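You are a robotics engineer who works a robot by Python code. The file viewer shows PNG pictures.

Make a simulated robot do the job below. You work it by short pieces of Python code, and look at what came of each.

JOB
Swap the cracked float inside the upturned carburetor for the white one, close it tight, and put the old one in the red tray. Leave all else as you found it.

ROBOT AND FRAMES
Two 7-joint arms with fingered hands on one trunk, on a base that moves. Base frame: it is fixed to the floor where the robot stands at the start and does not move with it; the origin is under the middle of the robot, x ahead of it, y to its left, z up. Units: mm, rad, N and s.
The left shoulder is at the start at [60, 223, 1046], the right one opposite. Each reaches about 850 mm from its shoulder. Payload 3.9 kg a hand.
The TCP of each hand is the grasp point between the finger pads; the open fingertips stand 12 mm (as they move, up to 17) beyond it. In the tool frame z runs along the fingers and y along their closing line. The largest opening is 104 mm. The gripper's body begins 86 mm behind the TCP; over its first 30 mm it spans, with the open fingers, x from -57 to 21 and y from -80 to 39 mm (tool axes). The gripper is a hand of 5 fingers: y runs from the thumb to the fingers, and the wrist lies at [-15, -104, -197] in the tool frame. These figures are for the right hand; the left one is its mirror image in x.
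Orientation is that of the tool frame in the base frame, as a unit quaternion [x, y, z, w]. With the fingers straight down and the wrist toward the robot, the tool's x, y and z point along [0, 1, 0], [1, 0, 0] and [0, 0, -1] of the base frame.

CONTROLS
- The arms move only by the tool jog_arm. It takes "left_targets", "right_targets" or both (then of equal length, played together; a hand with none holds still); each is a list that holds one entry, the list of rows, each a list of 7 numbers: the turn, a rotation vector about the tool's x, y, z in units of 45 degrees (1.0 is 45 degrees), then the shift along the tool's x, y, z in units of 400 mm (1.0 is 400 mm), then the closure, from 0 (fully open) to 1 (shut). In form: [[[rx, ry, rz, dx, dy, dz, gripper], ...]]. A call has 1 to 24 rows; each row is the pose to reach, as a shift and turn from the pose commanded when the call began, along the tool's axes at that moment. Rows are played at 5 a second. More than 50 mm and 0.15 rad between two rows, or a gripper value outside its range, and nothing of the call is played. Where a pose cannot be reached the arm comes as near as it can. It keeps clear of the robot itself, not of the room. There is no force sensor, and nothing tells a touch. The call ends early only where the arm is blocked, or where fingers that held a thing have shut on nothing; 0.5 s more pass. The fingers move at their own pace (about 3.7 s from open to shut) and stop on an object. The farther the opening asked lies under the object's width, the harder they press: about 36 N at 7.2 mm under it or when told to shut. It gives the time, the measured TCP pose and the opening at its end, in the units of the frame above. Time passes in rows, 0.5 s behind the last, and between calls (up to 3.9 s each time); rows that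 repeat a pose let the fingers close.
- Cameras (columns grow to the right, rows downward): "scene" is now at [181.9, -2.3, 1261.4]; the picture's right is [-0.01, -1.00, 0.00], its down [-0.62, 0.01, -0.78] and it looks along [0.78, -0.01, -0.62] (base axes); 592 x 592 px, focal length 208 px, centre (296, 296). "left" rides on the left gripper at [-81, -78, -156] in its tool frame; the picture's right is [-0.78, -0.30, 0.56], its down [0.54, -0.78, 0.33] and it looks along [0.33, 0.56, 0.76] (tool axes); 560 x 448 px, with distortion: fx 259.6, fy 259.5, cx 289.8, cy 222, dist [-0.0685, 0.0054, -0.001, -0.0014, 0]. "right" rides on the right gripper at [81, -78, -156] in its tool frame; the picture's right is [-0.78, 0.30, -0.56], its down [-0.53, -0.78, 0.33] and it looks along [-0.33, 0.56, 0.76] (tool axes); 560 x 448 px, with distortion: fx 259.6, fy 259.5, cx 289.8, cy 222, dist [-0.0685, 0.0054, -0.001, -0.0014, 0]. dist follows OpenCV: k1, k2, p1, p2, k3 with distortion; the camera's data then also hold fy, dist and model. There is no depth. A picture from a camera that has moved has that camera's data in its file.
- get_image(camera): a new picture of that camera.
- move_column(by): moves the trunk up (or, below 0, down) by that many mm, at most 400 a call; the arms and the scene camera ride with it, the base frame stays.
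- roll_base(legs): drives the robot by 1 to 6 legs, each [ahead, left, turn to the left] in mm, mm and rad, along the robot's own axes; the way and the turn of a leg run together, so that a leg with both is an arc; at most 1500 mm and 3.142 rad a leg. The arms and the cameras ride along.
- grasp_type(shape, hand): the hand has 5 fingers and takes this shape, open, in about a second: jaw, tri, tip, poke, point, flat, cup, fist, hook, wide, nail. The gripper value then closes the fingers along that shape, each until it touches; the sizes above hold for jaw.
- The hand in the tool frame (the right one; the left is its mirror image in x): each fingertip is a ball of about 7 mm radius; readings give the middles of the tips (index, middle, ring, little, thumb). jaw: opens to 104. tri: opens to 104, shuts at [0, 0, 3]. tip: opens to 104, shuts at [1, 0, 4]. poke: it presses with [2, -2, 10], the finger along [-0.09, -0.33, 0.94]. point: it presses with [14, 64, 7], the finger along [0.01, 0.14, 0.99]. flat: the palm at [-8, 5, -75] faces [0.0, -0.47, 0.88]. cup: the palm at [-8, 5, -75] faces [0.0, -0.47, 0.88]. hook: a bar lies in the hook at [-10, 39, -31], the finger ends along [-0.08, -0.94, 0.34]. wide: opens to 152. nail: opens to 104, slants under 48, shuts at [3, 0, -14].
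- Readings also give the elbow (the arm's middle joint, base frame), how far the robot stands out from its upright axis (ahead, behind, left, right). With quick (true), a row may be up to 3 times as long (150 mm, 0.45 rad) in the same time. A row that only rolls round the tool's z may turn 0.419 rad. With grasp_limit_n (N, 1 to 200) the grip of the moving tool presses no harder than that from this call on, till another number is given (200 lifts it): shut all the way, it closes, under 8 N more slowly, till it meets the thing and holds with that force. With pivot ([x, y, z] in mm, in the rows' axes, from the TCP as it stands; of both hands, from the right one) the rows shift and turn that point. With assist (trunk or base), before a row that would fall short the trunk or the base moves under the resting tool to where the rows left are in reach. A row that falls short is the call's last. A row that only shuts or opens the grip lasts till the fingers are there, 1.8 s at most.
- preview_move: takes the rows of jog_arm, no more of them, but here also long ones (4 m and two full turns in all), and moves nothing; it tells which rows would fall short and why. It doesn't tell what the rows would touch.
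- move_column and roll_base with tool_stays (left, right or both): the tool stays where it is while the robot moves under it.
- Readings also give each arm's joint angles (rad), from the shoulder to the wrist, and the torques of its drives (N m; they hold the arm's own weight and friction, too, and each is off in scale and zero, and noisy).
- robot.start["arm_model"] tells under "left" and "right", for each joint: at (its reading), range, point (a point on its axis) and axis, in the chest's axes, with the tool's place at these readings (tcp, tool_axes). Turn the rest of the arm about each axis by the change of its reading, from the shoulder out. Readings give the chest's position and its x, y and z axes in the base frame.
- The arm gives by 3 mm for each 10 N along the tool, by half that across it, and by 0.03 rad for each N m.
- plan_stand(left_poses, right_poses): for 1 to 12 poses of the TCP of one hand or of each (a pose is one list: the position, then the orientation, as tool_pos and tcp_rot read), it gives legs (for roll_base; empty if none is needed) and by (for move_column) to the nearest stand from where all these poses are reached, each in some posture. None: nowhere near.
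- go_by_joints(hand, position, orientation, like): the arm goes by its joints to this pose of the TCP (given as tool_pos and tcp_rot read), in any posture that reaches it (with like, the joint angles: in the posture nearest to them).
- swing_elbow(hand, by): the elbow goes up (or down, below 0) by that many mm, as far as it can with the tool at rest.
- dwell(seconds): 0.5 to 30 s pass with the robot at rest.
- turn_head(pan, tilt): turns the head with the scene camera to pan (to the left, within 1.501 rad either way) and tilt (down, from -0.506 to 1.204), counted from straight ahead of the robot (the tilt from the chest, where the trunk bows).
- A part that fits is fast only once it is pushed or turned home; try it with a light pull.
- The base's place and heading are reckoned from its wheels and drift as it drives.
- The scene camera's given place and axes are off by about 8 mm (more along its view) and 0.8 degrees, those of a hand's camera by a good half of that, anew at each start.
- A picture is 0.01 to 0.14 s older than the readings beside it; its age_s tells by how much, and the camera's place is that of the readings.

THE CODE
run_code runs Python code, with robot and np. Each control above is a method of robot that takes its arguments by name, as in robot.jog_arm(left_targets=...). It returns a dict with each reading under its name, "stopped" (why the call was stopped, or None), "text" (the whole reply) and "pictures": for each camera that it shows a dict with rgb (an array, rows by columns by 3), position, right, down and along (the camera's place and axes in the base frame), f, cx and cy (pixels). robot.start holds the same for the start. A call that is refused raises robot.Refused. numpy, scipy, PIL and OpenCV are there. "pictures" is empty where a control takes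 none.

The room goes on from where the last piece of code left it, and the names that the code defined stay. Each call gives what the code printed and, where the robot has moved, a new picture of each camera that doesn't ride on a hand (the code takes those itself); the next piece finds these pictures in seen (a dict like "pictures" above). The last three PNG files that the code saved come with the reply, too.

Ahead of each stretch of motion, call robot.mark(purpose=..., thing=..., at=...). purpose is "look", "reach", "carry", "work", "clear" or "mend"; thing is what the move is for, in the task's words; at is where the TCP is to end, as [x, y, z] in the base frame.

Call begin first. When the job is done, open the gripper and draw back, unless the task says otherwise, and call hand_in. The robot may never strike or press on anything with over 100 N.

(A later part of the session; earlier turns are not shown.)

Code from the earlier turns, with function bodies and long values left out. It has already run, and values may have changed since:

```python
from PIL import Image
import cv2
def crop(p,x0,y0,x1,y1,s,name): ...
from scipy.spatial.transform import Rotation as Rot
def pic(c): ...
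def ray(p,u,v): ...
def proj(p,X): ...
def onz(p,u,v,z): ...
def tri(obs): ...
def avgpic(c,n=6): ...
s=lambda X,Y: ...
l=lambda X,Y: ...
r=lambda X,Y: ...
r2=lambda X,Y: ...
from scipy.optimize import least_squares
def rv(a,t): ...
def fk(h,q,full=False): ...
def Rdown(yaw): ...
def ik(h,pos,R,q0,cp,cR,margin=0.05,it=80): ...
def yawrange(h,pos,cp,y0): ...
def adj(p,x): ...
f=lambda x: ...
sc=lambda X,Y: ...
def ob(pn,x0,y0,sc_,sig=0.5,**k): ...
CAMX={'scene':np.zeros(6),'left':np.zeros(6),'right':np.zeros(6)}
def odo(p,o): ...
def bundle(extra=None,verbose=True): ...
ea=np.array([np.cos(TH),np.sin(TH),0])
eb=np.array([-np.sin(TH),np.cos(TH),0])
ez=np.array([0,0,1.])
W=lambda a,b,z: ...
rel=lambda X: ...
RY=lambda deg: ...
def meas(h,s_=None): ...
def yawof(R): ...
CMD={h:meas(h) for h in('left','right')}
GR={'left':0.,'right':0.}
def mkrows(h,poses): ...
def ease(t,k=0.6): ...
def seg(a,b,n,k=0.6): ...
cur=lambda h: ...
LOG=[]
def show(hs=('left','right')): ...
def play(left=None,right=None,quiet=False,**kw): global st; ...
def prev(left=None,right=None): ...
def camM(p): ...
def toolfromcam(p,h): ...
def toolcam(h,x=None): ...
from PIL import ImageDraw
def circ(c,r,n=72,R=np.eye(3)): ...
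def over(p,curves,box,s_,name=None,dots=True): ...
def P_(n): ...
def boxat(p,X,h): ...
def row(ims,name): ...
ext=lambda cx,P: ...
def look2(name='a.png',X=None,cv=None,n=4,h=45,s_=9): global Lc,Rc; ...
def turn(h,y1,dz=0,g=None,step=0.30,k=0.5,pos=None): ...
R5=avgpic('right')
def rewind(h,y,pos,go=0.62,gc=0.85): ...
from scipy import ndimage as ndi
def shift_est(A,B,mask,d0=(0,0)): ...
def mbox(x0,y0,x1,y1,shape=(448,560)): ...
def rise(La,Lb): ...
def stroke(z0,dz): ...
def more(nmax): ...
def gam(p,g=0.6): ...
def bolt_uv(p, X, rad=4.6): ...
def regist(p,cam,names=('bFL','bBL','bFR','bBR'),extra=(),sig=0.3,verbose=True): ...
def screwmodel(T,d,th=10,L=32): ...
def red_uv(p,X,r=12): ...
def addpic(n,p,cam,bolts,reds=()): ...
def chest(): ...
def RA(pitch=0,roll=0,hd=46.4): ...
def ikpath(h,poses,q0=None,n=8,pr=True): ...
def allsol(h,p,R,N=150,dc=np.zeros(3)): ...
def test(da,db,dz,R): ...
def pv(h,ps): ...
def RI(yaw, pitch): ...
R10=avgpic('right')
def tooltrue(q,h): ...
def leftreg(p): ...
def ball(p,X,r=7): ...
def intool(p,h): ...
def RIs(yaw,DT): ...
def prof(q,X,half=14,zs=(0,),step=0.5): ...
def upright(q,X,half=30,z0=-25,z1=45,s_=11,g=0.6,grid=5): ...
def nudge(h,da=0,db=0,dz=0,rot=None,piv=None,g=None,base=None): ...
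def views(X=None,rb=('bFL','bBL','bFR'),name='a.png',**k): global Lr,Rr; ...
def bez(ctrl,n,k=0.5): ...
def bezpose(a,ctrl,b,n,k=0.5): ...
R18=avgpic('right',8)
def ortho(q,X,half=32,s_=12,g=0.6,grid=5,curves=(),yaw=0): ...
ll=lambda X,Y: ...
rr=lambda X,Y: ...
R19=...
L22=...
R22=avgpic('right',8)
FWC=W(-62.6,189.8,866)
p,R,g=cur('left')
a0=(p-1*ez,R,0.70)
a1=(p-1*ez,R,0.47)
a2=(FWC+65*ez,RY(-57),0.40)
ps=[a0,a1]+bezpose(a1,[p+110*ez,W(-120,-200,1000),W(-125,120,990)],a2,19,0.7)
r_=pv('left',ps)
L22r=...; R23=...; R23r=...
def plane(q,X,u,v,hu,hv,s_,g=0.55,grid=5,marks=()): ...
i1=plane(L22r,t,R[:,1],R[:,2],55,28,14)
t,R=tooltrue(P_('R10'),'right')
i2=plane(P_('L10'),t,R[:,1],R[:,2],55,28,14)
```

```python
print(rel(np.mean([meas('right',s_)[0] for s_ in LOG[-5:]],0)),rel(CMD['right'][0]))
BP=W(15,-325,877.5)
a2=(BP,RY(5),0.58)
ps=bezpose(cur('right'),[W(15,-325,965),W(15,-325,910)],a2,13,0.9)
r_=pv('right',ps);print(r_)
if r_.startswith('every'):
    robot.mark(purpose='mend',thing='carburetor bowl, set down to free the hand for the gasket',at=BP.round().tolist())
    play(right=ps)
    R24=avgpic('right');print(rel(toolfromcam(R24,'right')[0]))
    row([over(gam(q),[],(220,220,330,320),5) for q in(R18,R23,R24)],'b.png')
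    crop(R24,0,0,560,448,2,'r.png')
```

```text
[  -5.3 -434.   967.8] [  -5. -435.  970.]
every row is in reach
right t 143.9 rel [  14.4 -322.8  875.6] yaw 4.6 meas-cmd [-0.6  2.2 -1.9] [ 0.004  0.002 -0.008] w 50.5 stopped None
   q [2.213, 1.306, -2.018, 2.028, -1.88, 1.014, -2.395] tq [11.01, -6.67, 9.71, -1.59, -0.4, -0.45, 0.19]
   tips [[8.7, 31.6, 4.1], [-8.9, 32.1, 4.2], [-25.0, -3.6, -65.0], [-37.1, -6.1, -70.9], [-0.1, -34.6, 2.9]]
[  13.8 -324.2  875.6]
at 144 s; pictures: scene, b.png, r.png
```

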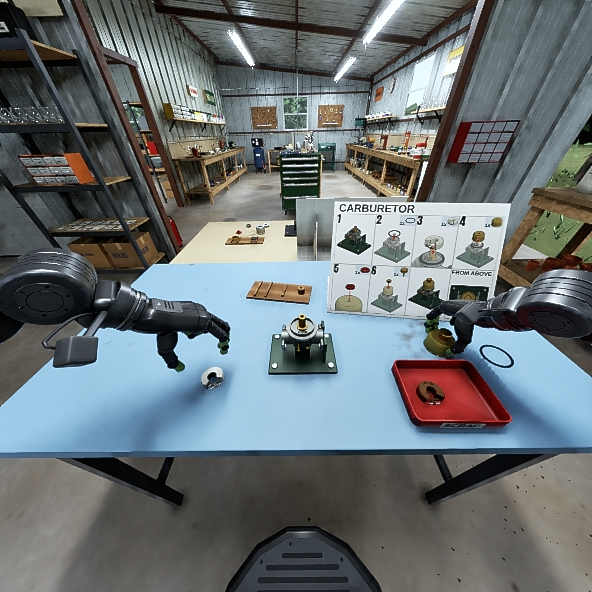

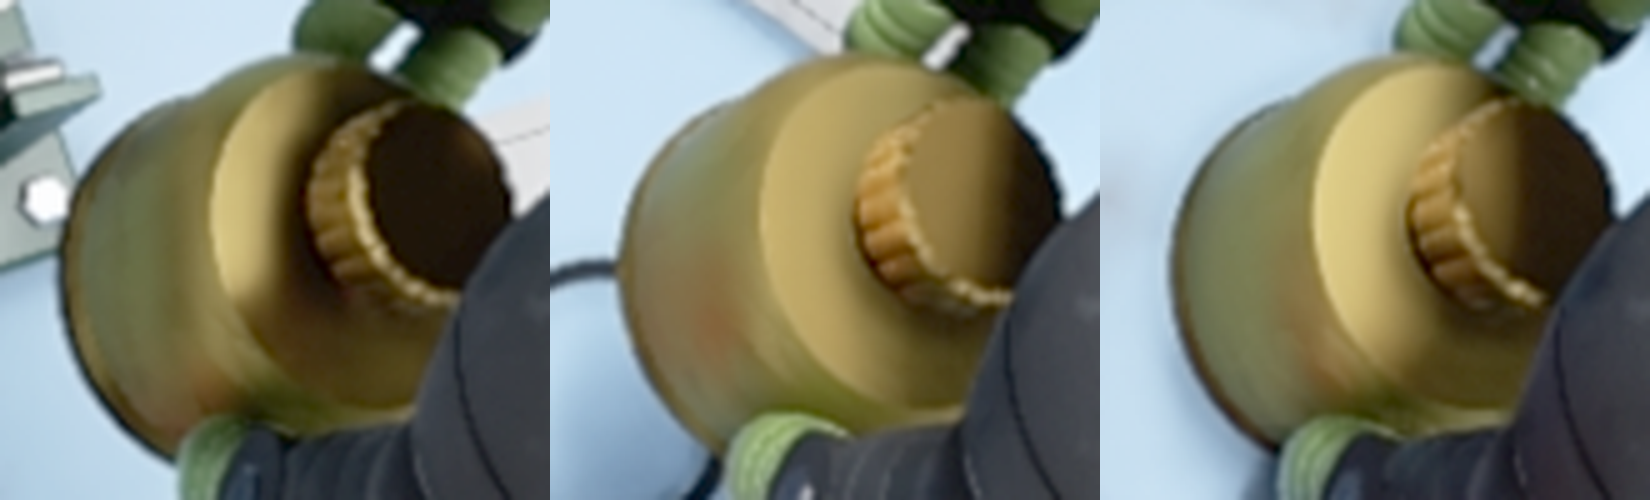

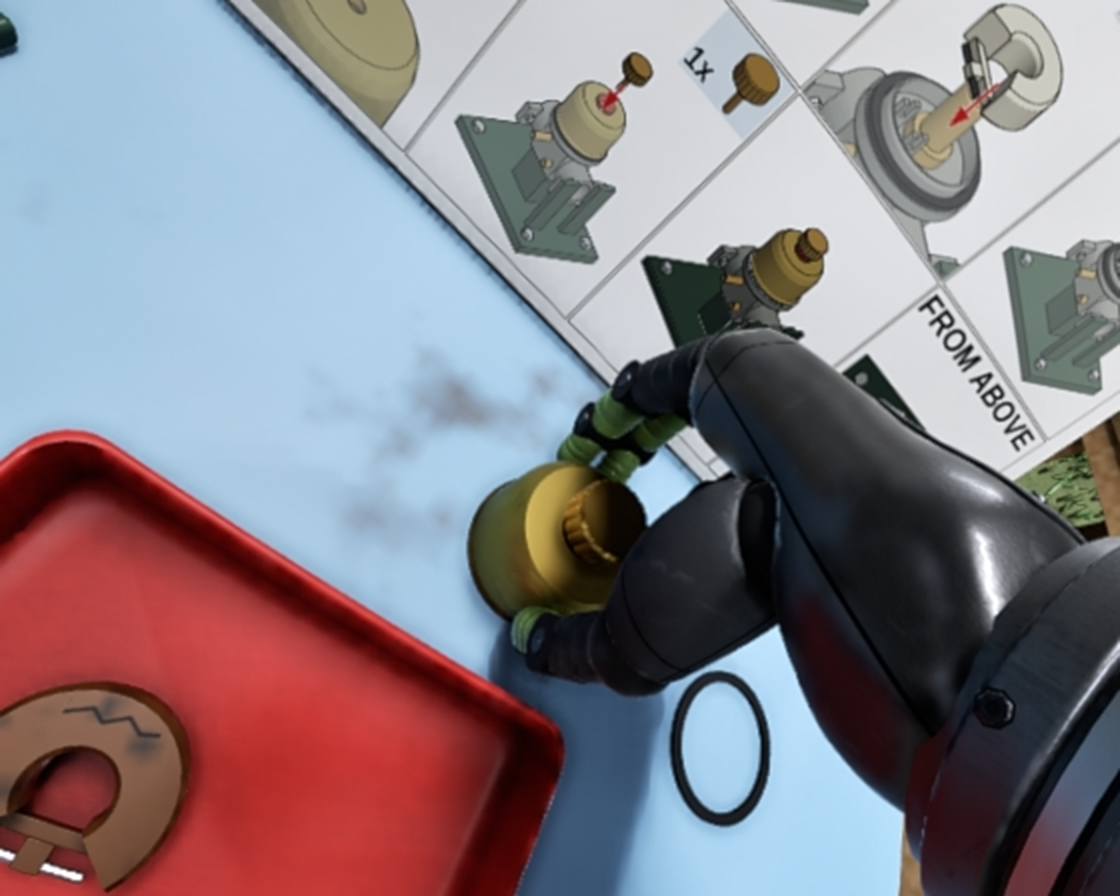

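```python
BOWL_DOWN=cur('right')
R24r=adj(R24,CAMX['right'])
GC,e=tri([(P_('L19'),675/2.5,230/2.5),(R23r,462/2,601/2),(R24r,720.5/2,748/2)]);print(rel(GC),e)
p,R,g=cur('right')
a1=(p,R,0.36);a2=(np.r_[GC[:2],887]-1.2*eb+0.5*ea,RY(-5),0.27)
ps=[a1]+bezpose(a1,[p+65*ez,p+70*ez,a2[0]+55*ez],a2,13,0.6)
r_=pv('right',ps);print(r_,[rel(p[0]).round() .tolist() for p in ps])
if r_.startswith('every'):
    robot.mark(purpose='mend',thing='gasket that fell on the table',at=np.r_[GC[:2],861].round().tolist())
    play(right=ps)
    R25=avgpic('right',8);R25r=adj(R25,CAMX['right']);print(rel(toolfromcam(R25,'right')[0]))
    crop(R25,0,0,560,448,2,'r.png')
    row([ortho(q,np.r_[GC[:2],852],curves=(26,30.5),g=0.5,s_=10,half=38) for q in(R24r,R25r)],'b.png')
```

```text
[ -15.5 -444.   850.5] [0.4, 1.4, 1.8]
every row is in reach [[15.0, -325.0, 878.0], [15.0, -325.0, 887.0], [15.0, -325.0, 899.0], [14.0, -327.0, 912.0], [13.0, -331.0, 923.0], [11.0, -340.0, 931.0], [8.0, -354.0, 936.0], [3.0, -372.0, 936.0], [-2.0, -393.0, 933.0], [-7.0, -413.0, 926.0], [-11.0, -429.0, 916.0], [-14.0, -439.0, 906.0], [-15.0, -444.0, 895.0], [-15.0, -445.0, 887.0]]
right t 148.2 rel [ -17.6 -441.5  885.7] yaw -5.1 meas-cmd [-2.6  3.7 -1.3] [ 0.     0.007 -0.001] w 75.2 stopped None
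   q [2.217, 1.566, -1.923, 1.941, -1.829, 1.114, -2.618] tq [7.8, -6.96, 9.58, -0.84, -0.21, -0.5, 0.02]
   tips [[9.6, 44.3, 4.3], [-9.0, 44.7, 4.4], [-24.0, -7.0, -56.3], [-36.9, -8.4, -62.1], [-0.7, -45.4, 3.1]]
[ -16.6 -443.2  885.8]
at 148 s; pictures: scene, r.png, b.png
```

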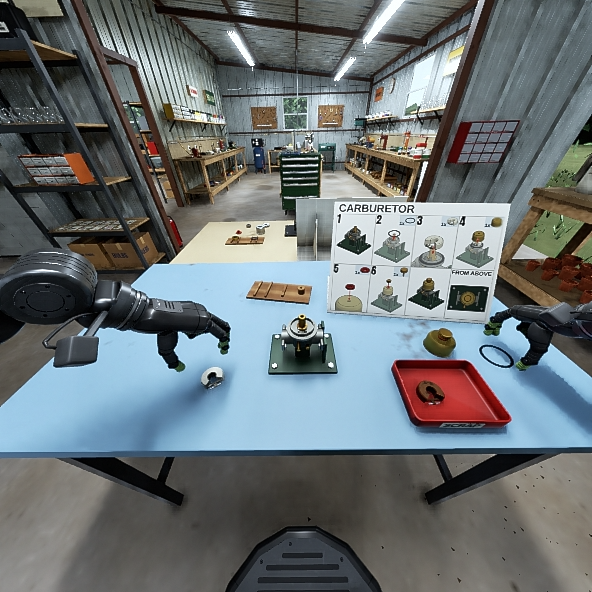

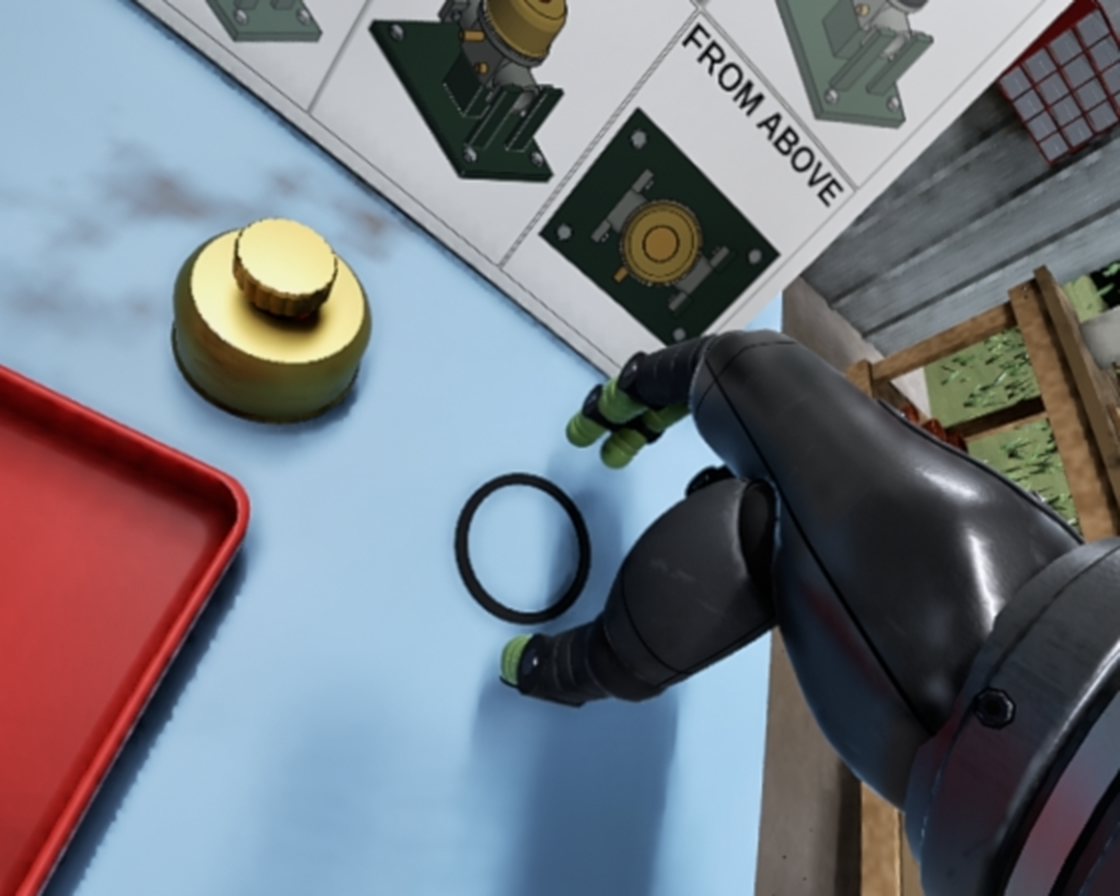

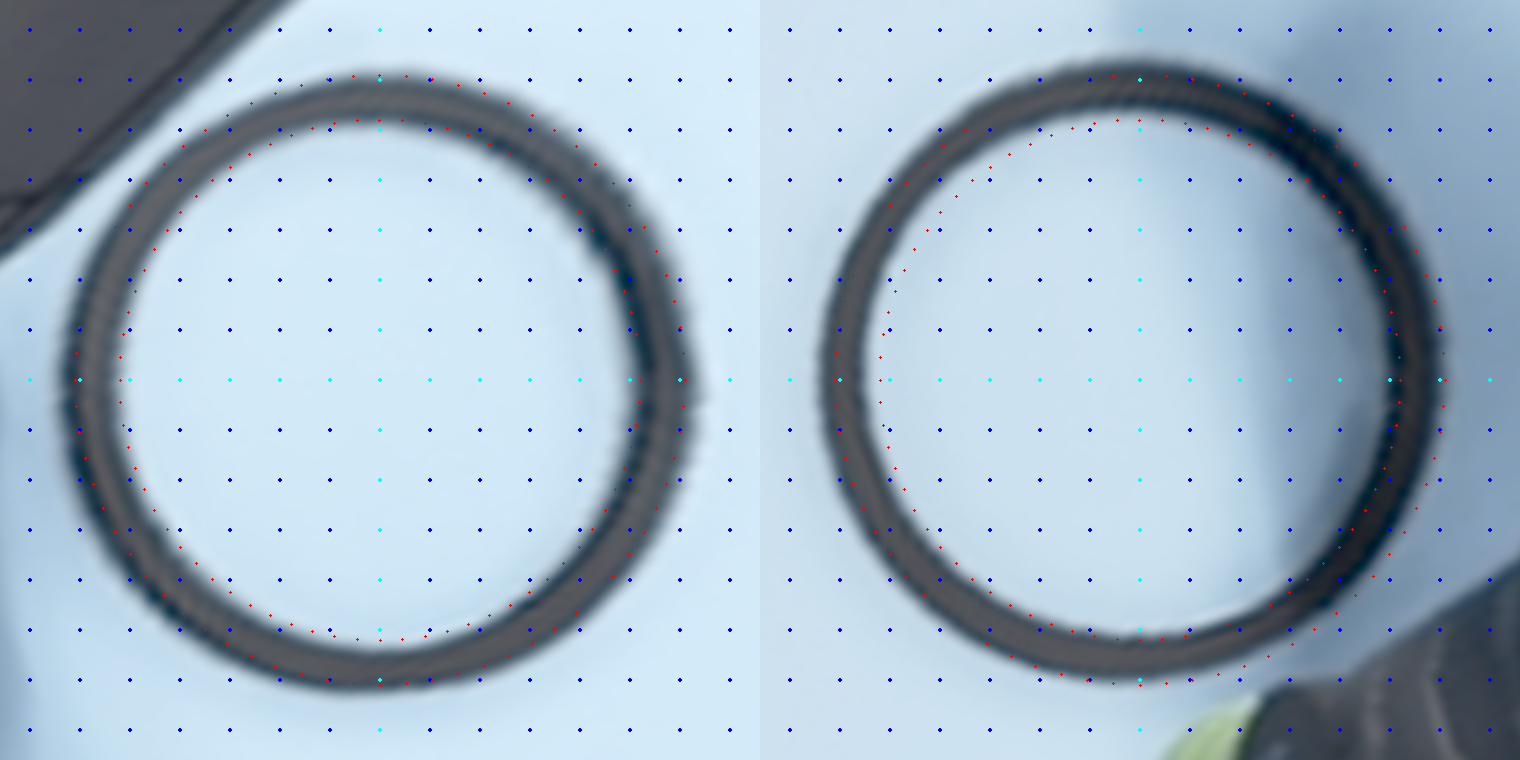

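```python
a1=nudge('right',2.0,0,-25.2,g=0.35)
play(right=seg(cur('right'),a1,6,0.7),grasp_limit_n=4)
R26=avgpic('right');print(rel(toolfromcam(R26,'right')[0]))
def ringfit(p,x0=(0,0,10),free_tilt=False,r0=28.7):
    q=intool(p,'right');g=p['rgb'].astype(float).mean(2)
    return q
row([over(gam(intool(R26,'right')),[circ([0,0,9],30.7)],(220,205,340,335),7)],'b.png')
```

```text
right t 149.7 rel [ -15.6 -443.1  861.6] yaw -5.1 meas-cmd [-2.6  2.1 -0.2] [ 0.002 -0.001 -0.001] w 67.6 stopped None
   q [2.162, 1.567, -1.95, 1.941, -1.871, 1.037, -2.594] tq [6.48, -6.91, 7.95, -1.2, -0.19, -0.24, 0.13]
   tips [[9.0, 40.8, 4.3], [-8.9, 39.3, 2.6], [-24.9, -7.3, -56.4], [-37.6, -7.6, -62.1], [0.9, -41.6, 2.6]]
[ -14.6 -443.1  860.7]
at 150 s; pictures: scene, b.png
```

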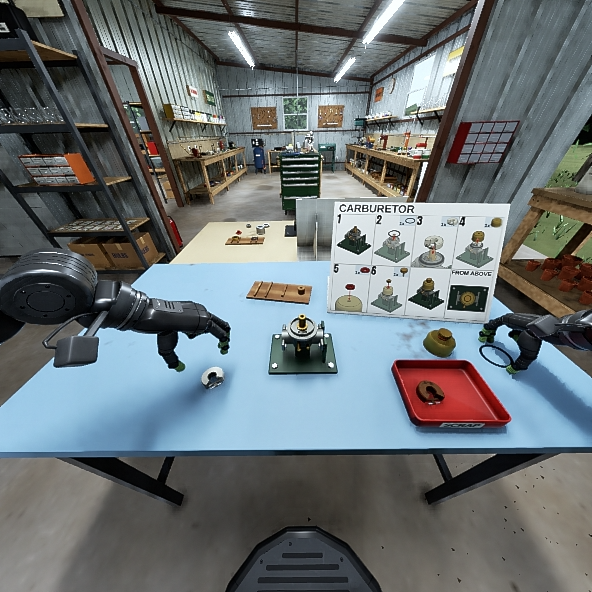

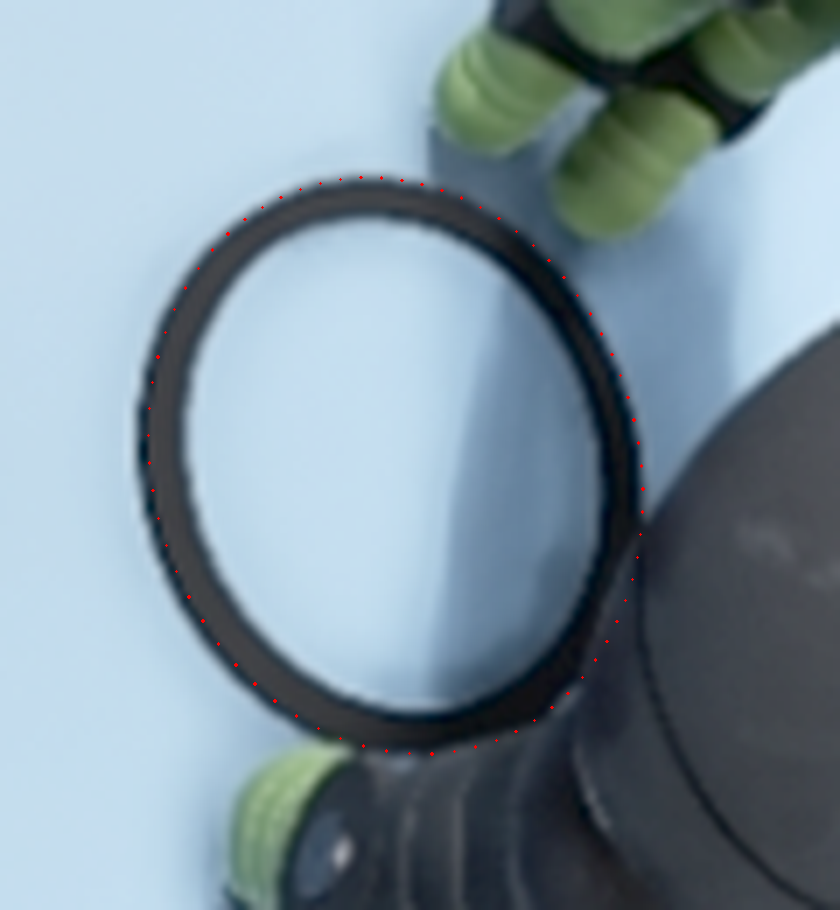

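```python
a1=nudge('right',0,0,-0.5,g=0.38);a2=nudge('right',g=0.53,base=a1)
play(right=[a1,a2],grasp_limit_n=4)
R27=avgpic('right');print(rel(toolfromcam(R27,'right')[0]))
row([over(gam(intool(R27,'right')),[circ([0,0,9],30.7)],(220,205,340,335),7)],'b.png')
```

```text
right t 150.9 rel [ -15.2 -442.9  861.8] yaw -5.1 meas-cmd [-2.2  2.3  0.5] [ 0.004  0.002 -0.001] w 55.5 stopped None
   q [2.161, 1.566, -1.948, 1.939, -1.869, 1.037, -2.595] tq [6.28, -6.27, 6.76, -1.22, 0.05, 0.08, -0.04]
   tips [[7.2, 37.1, 4.1], [-9.2, 33.4, 3.4], [-24.6, -7.4, -61.8], [-36.2, -7.1, -67.2], [0.6, -34.5, 2.4]]
[ -13.  -442.7  861.1]
at 151 s; pictures: scene, b.png
```

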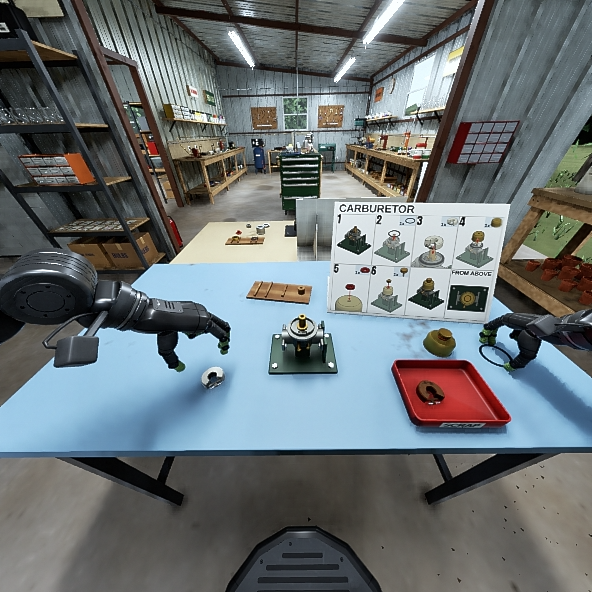

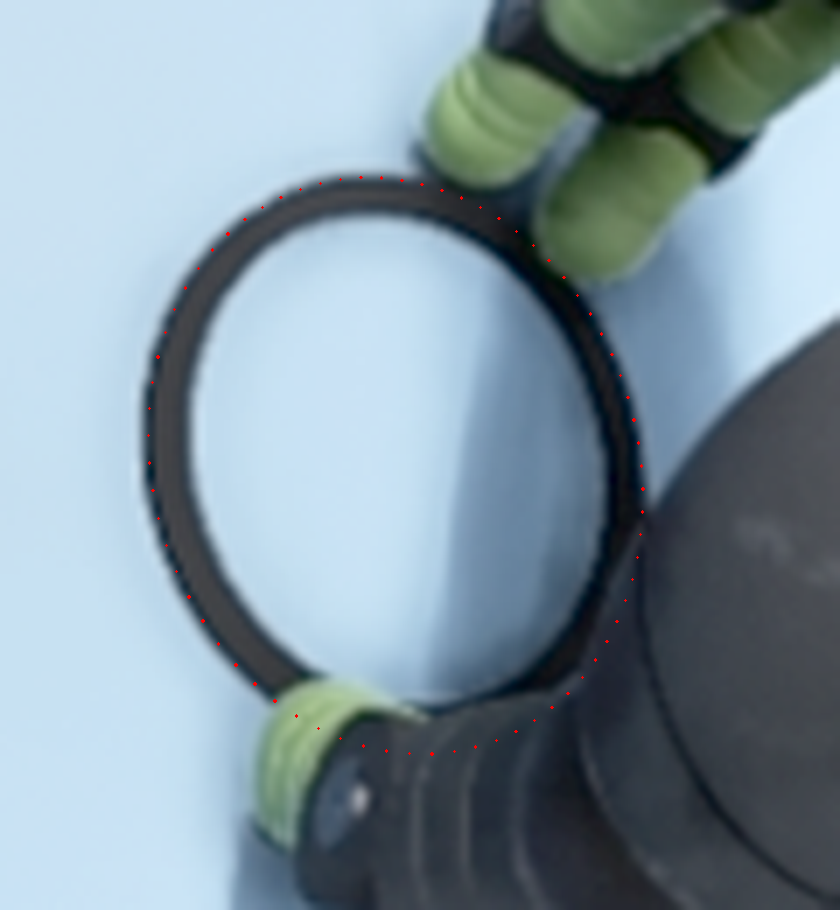

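```python
p,R,g=cur('right')
play(right=[(p+z*ez,R,g) for z in(0.7,1.2,1.6,2.2,4,7)],grasp_limit_n=4)
R28=avgpic('right');print(rel(toolfromcam(R28,'right')[0]))
row([over(gam(intool(R28,'right')),[circ([0,0,9],30.7)],(220,205,340,335),7)],'b.png')
```

```text
right t 152.6 rel [ -14.3 -442.9  865.4] yaw -5.1 meas-cmd [-1.3  2.3 -2.9] [ 0.001  0.004 -0.001] w 44.9 stopped None
   q [2.166, 1.564, -1.937, 1.939, -1.861, 1.051, -2.597] tq [8.45, -7.45, 10.21, -0.89, -0.17, -0.45, 0.13]
   tips [[8.9, 30.9, 4.5], [-9.0, 30.1, 3.8], [-25.2, -6.3, -58.0], [-36.0, -8.4, -63.9], [0.3, -29.6, 3.4]]
[ -13.9 -443.7  865.5]
at 153 s; pictures: scene, b.png
```

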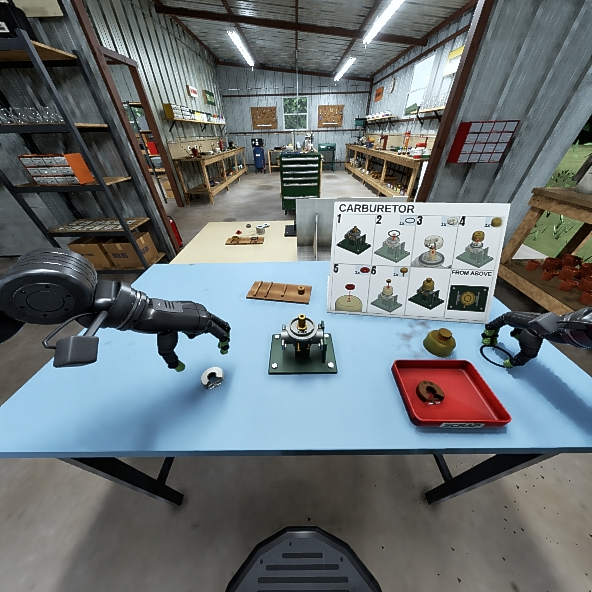

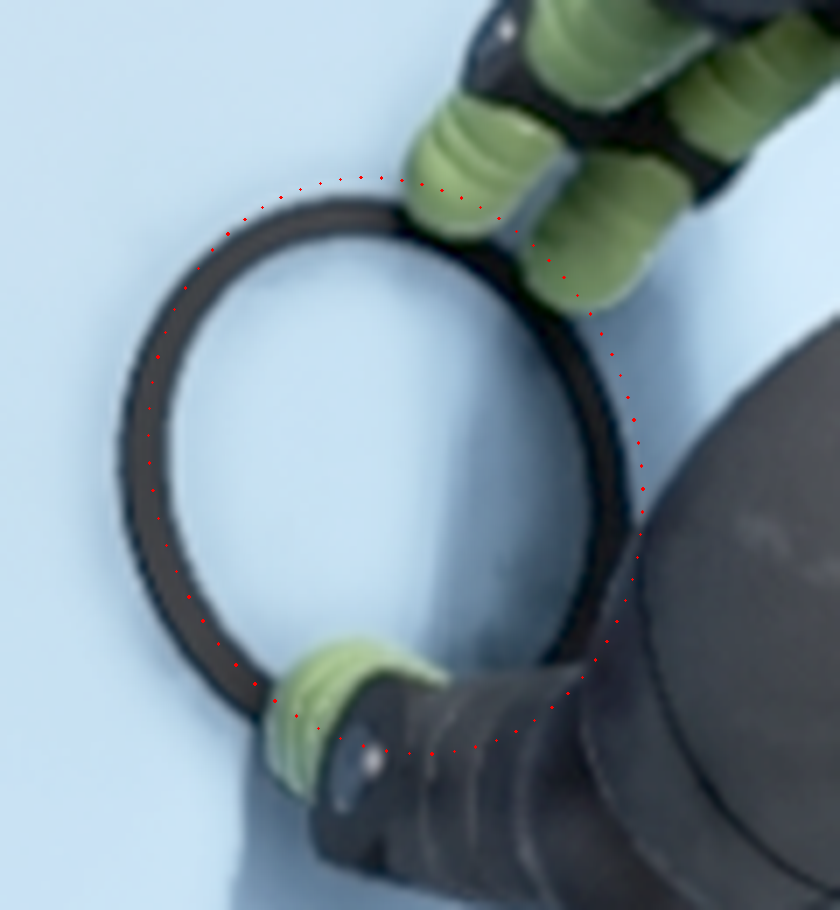

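```python
RC=W(-14.4,-443.1,851)   # ring centre
yv=RY(-5)[:,1];xv=RY(-5)[:,0]
OFFR=-1.3*ea+2.0*eb-2.0*ez   # true minus commanded here
Pn=RC-28.7*yv
a1=(np.r_[Pn[:2],880]-3*xv-OFFR,RY(-5),0.45)
play(right=bezpose(cur('right'),[CMD['right'][0]+14*ez],a1,4),quiet=True)
st=robot.grasp_type(shape='nail',hand='right');GR['right']=0;show(['right'])
a2=(np.r_[Pn[:2],866]-3*xv-OFFR,RY(-5),0.86)
ps=[(p,R,0.86) for p,R,g in seg(cur('right'),a2,14)]
play(right=ps,grasp_limit_n=20)
R29=avgpic('right');print(rel(toolfromcam(R29,'right')[0]))
row([over(gam(R29),[],(190,170,370,350),5)],'b.png');S29=avgpic('scene');crop(S29,470,290,580,390,9,'a.png')
```

```text
right t 154.9 rel [ -43.  -443.4  878.6] yaw -5.1 meas-cmd [-1.   2.2 -3.4] [ 0.004  0.005 -0.001] w 91.5 stopped None
   q [2.185, 1.653, -1.881, 2.025, -1.848, 1.129, -2.62] tq [6.96, -7.25, 9.49, -0.91, -0.17, -0.44, 0.1]
   tips [[1.2, 58.0, 2.9], [-9.7, -4.3, -44.7], [-25.1, -7.7, -55.0], [-37.3, -8.2, -61.6], [0.5, -58.6, 1.5]]
right t 159.5 rel [ -44.8 -442.8  867.1] yaw -5.1 meas-cmd [-2.8  2.8 -0.9] [ 0.004  0.005 -0.001] w 14.5 stopped None
   q [2.157, 1.658, -1.897, 2.028, -1.871, 1.091, -2.611] tq [6.34, -7.3, 9.29, -0.87, -0.32, -0.5, 0.14]
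   tips [[2.8, 14.9, -12.6], [-8.5, -3.7, -46.9], [-25.1, -7.7, -55.0], [-37.3, -8.2, -61.6], [2.7, -15.4, -15.6]]
[ -43.9 -442.1  866.9]
at 160 s; pictures: scene, b.png, a.png
```

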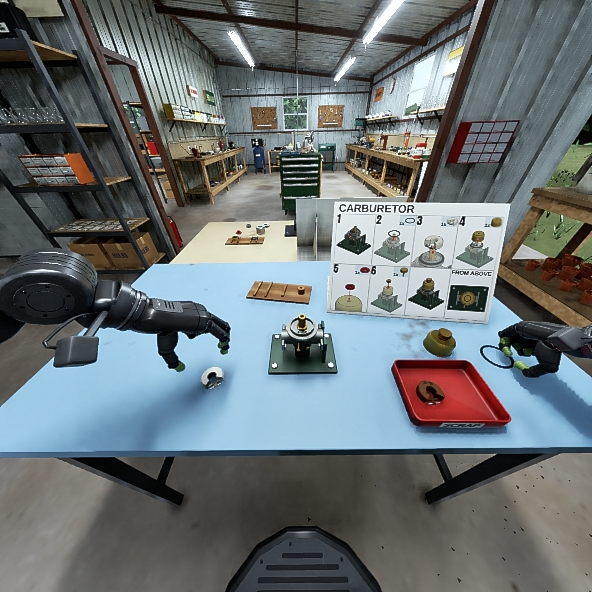

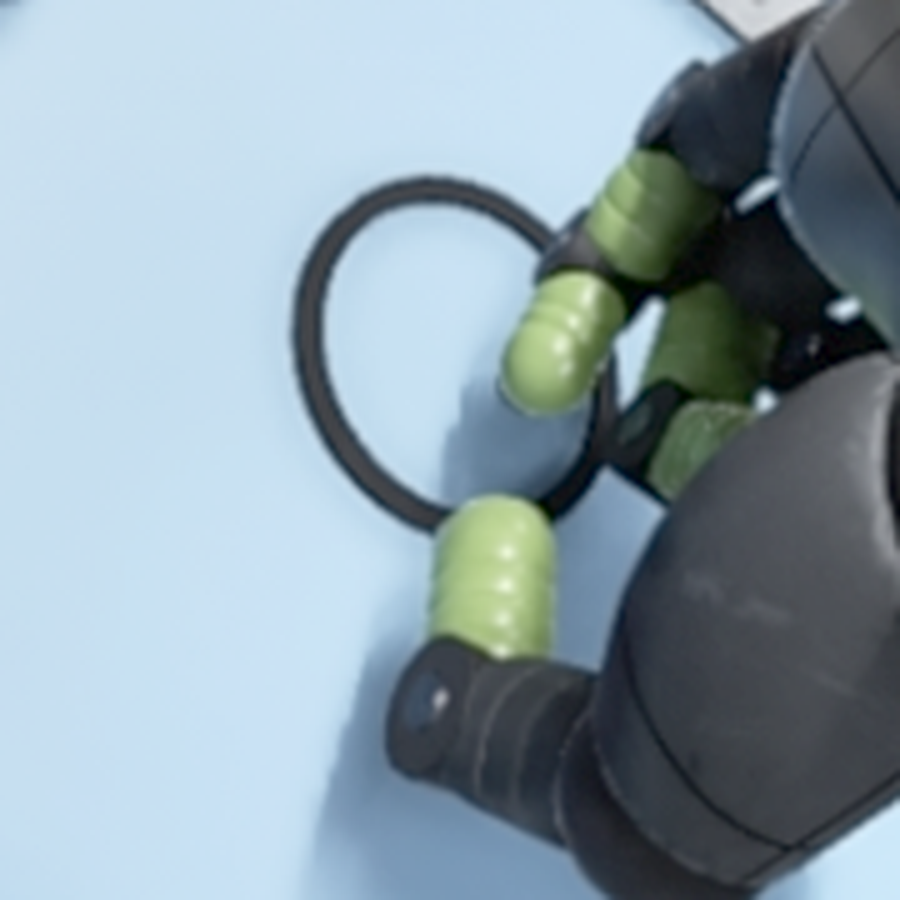

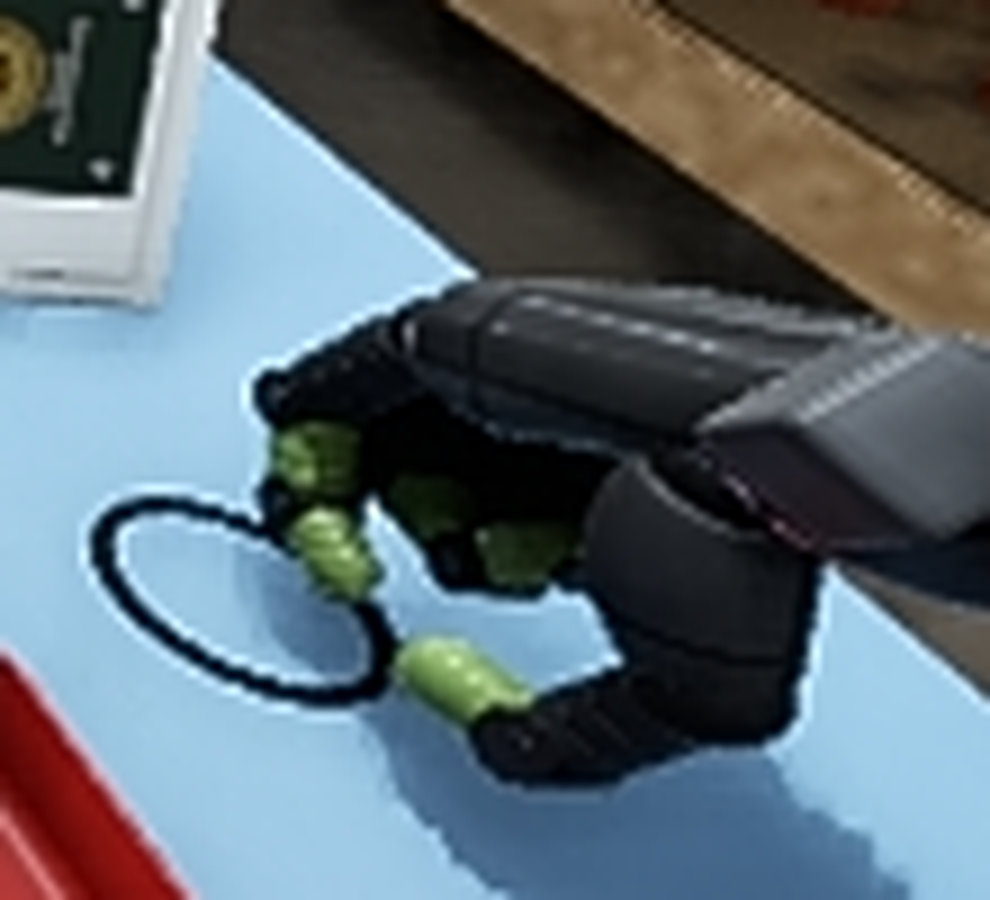

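```python
def ringpts(q,c,R=np.eye(3),r0=28.7,arcs=None):
    g=q['rgb'].astype(float)[...,2];out=[]
    for a in np.radians(np.arange(0,360,5)):
        rr_=np.arange(r0-7,r0+7.01,0.2);X=c+np.outer(rr_,np.cos(a)*R[:,0]+np.sin(a)*R[:,1]);uv=proj(q,X)
        v=ndi.map_coordinates(g,[uv[:,1]-.5,uv[:,0]-.5],order=1)
        bg=np.linspace(v[:3].mean(),v[-3:].mean(),len(v))
        if min(bg[0],bg[-1])<95 or v.min()>60:continue
        w=np.clip((0.75-v/bg)/0.4,0,1)
        if not 2.5<w.sum()*0.2<7.5:continue
        out.append((w[:,None]*uv).sum(0)/w.sum())
    return np.array(out)
def ringfit(q,c,R=np.eye(3),tilt=False,zsig=50,r0=28.7):
    c=np.array(c,float);c0=c.copy()
    for it in range(3):
        U=ringpts(q,c,R,r0);D=np.array([ray(q,*u)[1] for u in U]);o=q['position']
        def f(x):
            Q=R@Rot.from_rotvec([x[3],x[4],0]).as_matrix();n=Q[:,2];X=o+D*(((x[:3]-o)@n)/(D@n))[:,None]
            return np.r_[(np.linalg.norm(X-x[:3],axis=1)-r0)/0.15,x[3:]/(1 if tilt else 0.004),(x[2]-c0[2])/zsig]
        s_=least_squares(f,np.r_[c,0,0],loss='soft_l1',x_scale=[1,1,1,.01,.01]);c=s_.x[:3];R=R@Rot.from_rotvec([*s_.x[3:],0]).as_matrix()
    return c,R,len(U),np.median(np.abs(s_.fun))*0.15
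for nm,p_,c0 in(('25',R25,[0,2,35]),('26',R26,[0,0,10]),('27',R27,[0,0,10]),('28',R28,[0,0,14]),('29',R29,[2,29,16])):
    c,Q,n,e=ringfit(intool(p_,'right'),c0);print(nm,c.round(2),n,round(e,2))
cr=c.copy()
```

```text
25 [-2.000e-02  2.550e+00  3.523e+01] 70 0.06
26 [-0.16  0.24 10.88] 41 0.04
27 [-0.25  0.66 10.54] 36 0.04
28 [-0.22 -1.22 13.81] 31 0.03
29 [ 2.07 27.32 15.63] 42 0.03
at 160 s; pictures: none, as the robot has not moved
```

```python
p,R,g=cur('right')
a1=(p+R@np.array([-0.7,-1.2,24.5]),R,g)
play(right=seg(cur('right'),a1,7,0.8))
R30=avgpic('right');print(rel(toolfromcam(R30,'right')[0]))
c,Q,n,e=ringfit(intool(R30,'right'),[2.8,28.5,-8]);print(c.round(2),n,round(e,2))
row([over(gam(R30),[],(220,170,350,320),7)],'b.png')
```

```text
right t 161.4 rel [ -44.6 -444.3  843. ] yaw -5.2 meas-cmd [-1.4  1.9 -0.5] [ 0.003  0.    -0.004] w 15.1 stopped None
   q [2.108, 1.665, -1.93, 2.032, -1.918, 1.018, -2.588] tq [5.23, -5.89, 7.86, -0.2, 0.0, -0.24, 0.12]
   tips [[3.2, 13.3, -13.6], [-8.5, -3.7, -46.9], [-25.1, -7.7, -55.0], [-37.3, -8.2, -61.6], [2.7, -15.4, -15.6]]
[ -43.5 -444.3  843.3]
[ 3.18 27.69 -8.32] 38 0.03
at 161 s; pictures: scene, b.png
```

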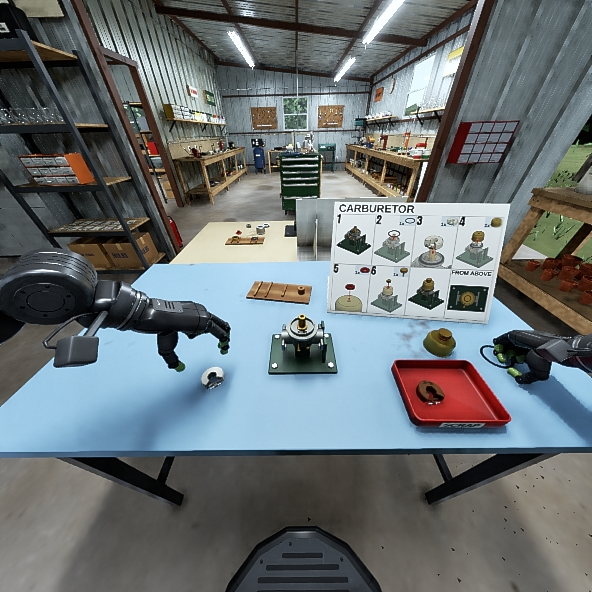

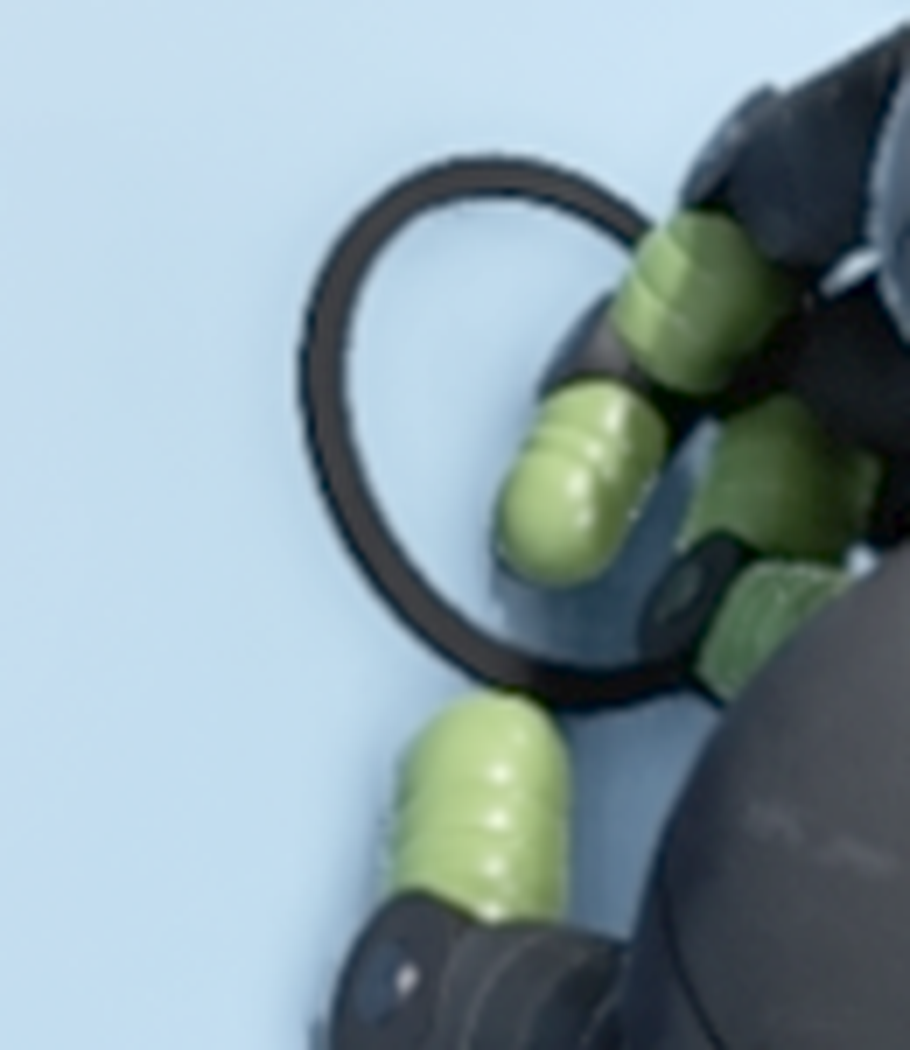

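```python
a1=nudge('right',0,0,-1.8);a2=nudge('right',g=1.0,base=a1)
play(right=[a1,a2],grasp_limit_n=5)
R31=avgpic('right');print(rel(toolfromcam(R31,'right')[0]))
row([over(gam(R31),[],(220,170,350,320),7)],'b.png')
c,Q,n,e=ringfit(intool(R31,'right'),c,tilt=True);print(c.round(2),Q[:,2].round(3),n,round(e,2))
```

```text
right t 163.4 rel [ -44.9 -442.3  843.6] yaw -5.1 meas-cmd [-1.7  3.9  1.9] [ 0.004 -0.001 -0.001] w 1.1 stopped None
   q [2.107, 1.665, -1.929, 2.032, -1.918, 1.014, -2.588] tq [4.1, -5.28, 6.84, -1.07, -0.08, 0.19, -0.03]
   tips [[3.6, 6.0, -13.7], [-9.6, -4.0, -52.1], [-25.2, -8.2, -60.1], [-36.2, -7.4, -66.9], [2.7, -9.2, -15.5]]
[ -44.6 -441.8  842.5]
[ 0.11 29.23 -4.86] [0.026 0.027 0.999] 25 0.02
at 163 s; pictures: scene, b.png
```

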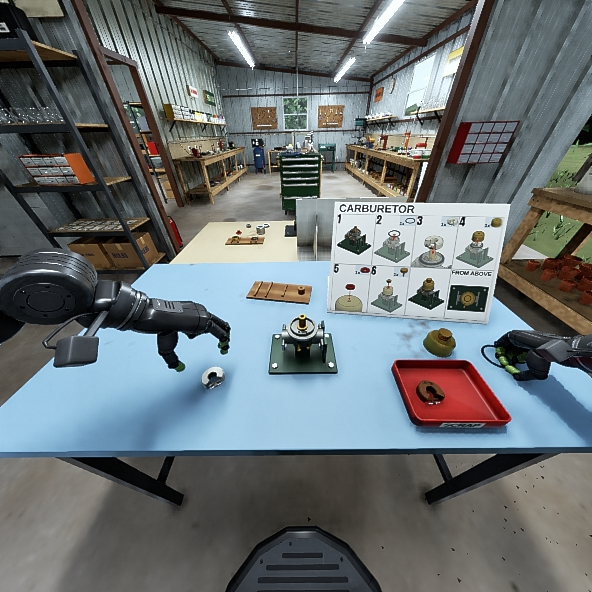

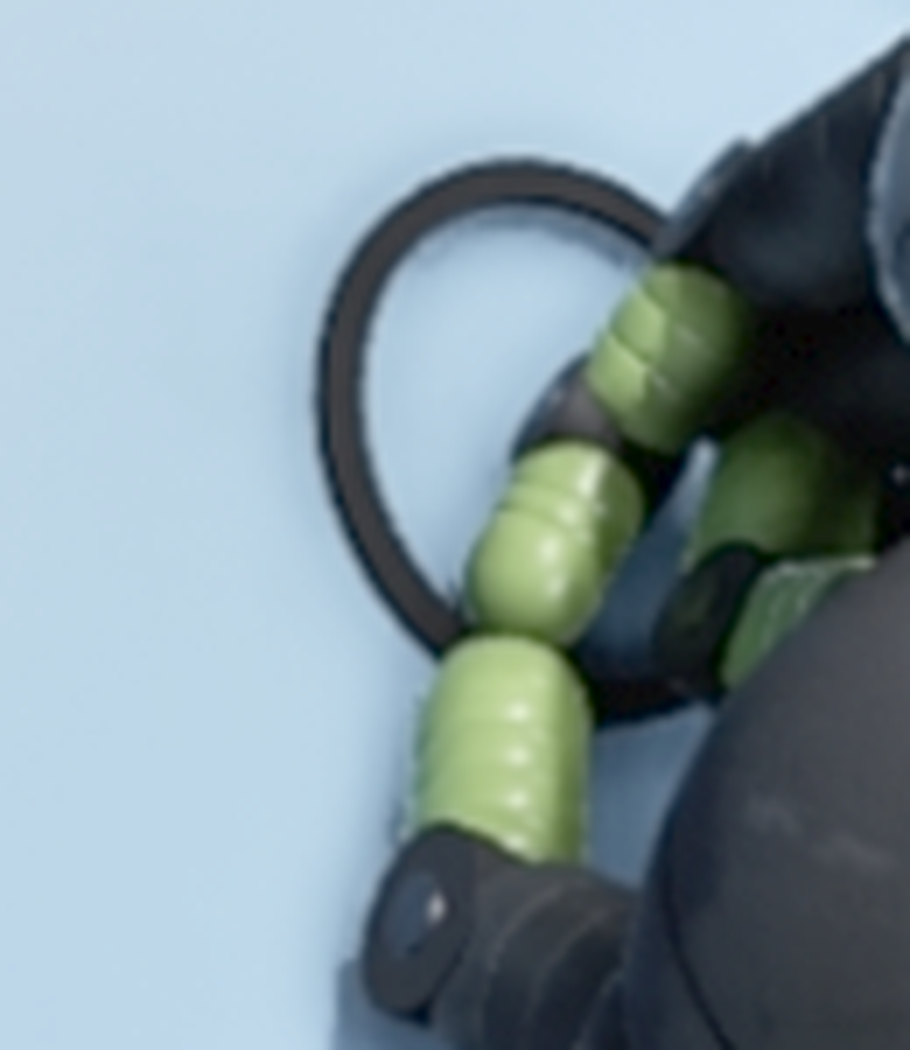

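```python
p,R,g=cur('right')
play(right=[(p+z*ez,R,g) for z in(5,13,18)],grasp_limit_n=5)
R32=avgpic('right');print(rel(toolfromcam(R32,'right')[0]))
row([over(gam(R32),[],(220,170,350,320),7)],'b.png');S32=avgpic('scene');crop(S32,470,290,580,390,9,'a.png')
```

```text
right t 165.3 rel [ -44.4 -444.8  855.8] yaw -4.9 meas-cmd [-1.2  1.4 -3.9] [0.004 0.005 0.002] w 0.0 stopped None
   q [2.117, 1.663, -1.892, 2.032, -1.887, 1.061, -2.604] tq [6.45, -6.47, 9.72, -1.02, -0.24, -0.49, 0.05]
   tips [[3.6, 6.0, -13.7], [-8.5, -3.0, -57.4], [-25.0, -6.2, -63.8], [-37.2, -5.5, -69.4], [2.7, -9.6, -15.0]]
[ -44.1 -443.9  856.6]
at 165 s; pictures: scene, b.png, a.png
```

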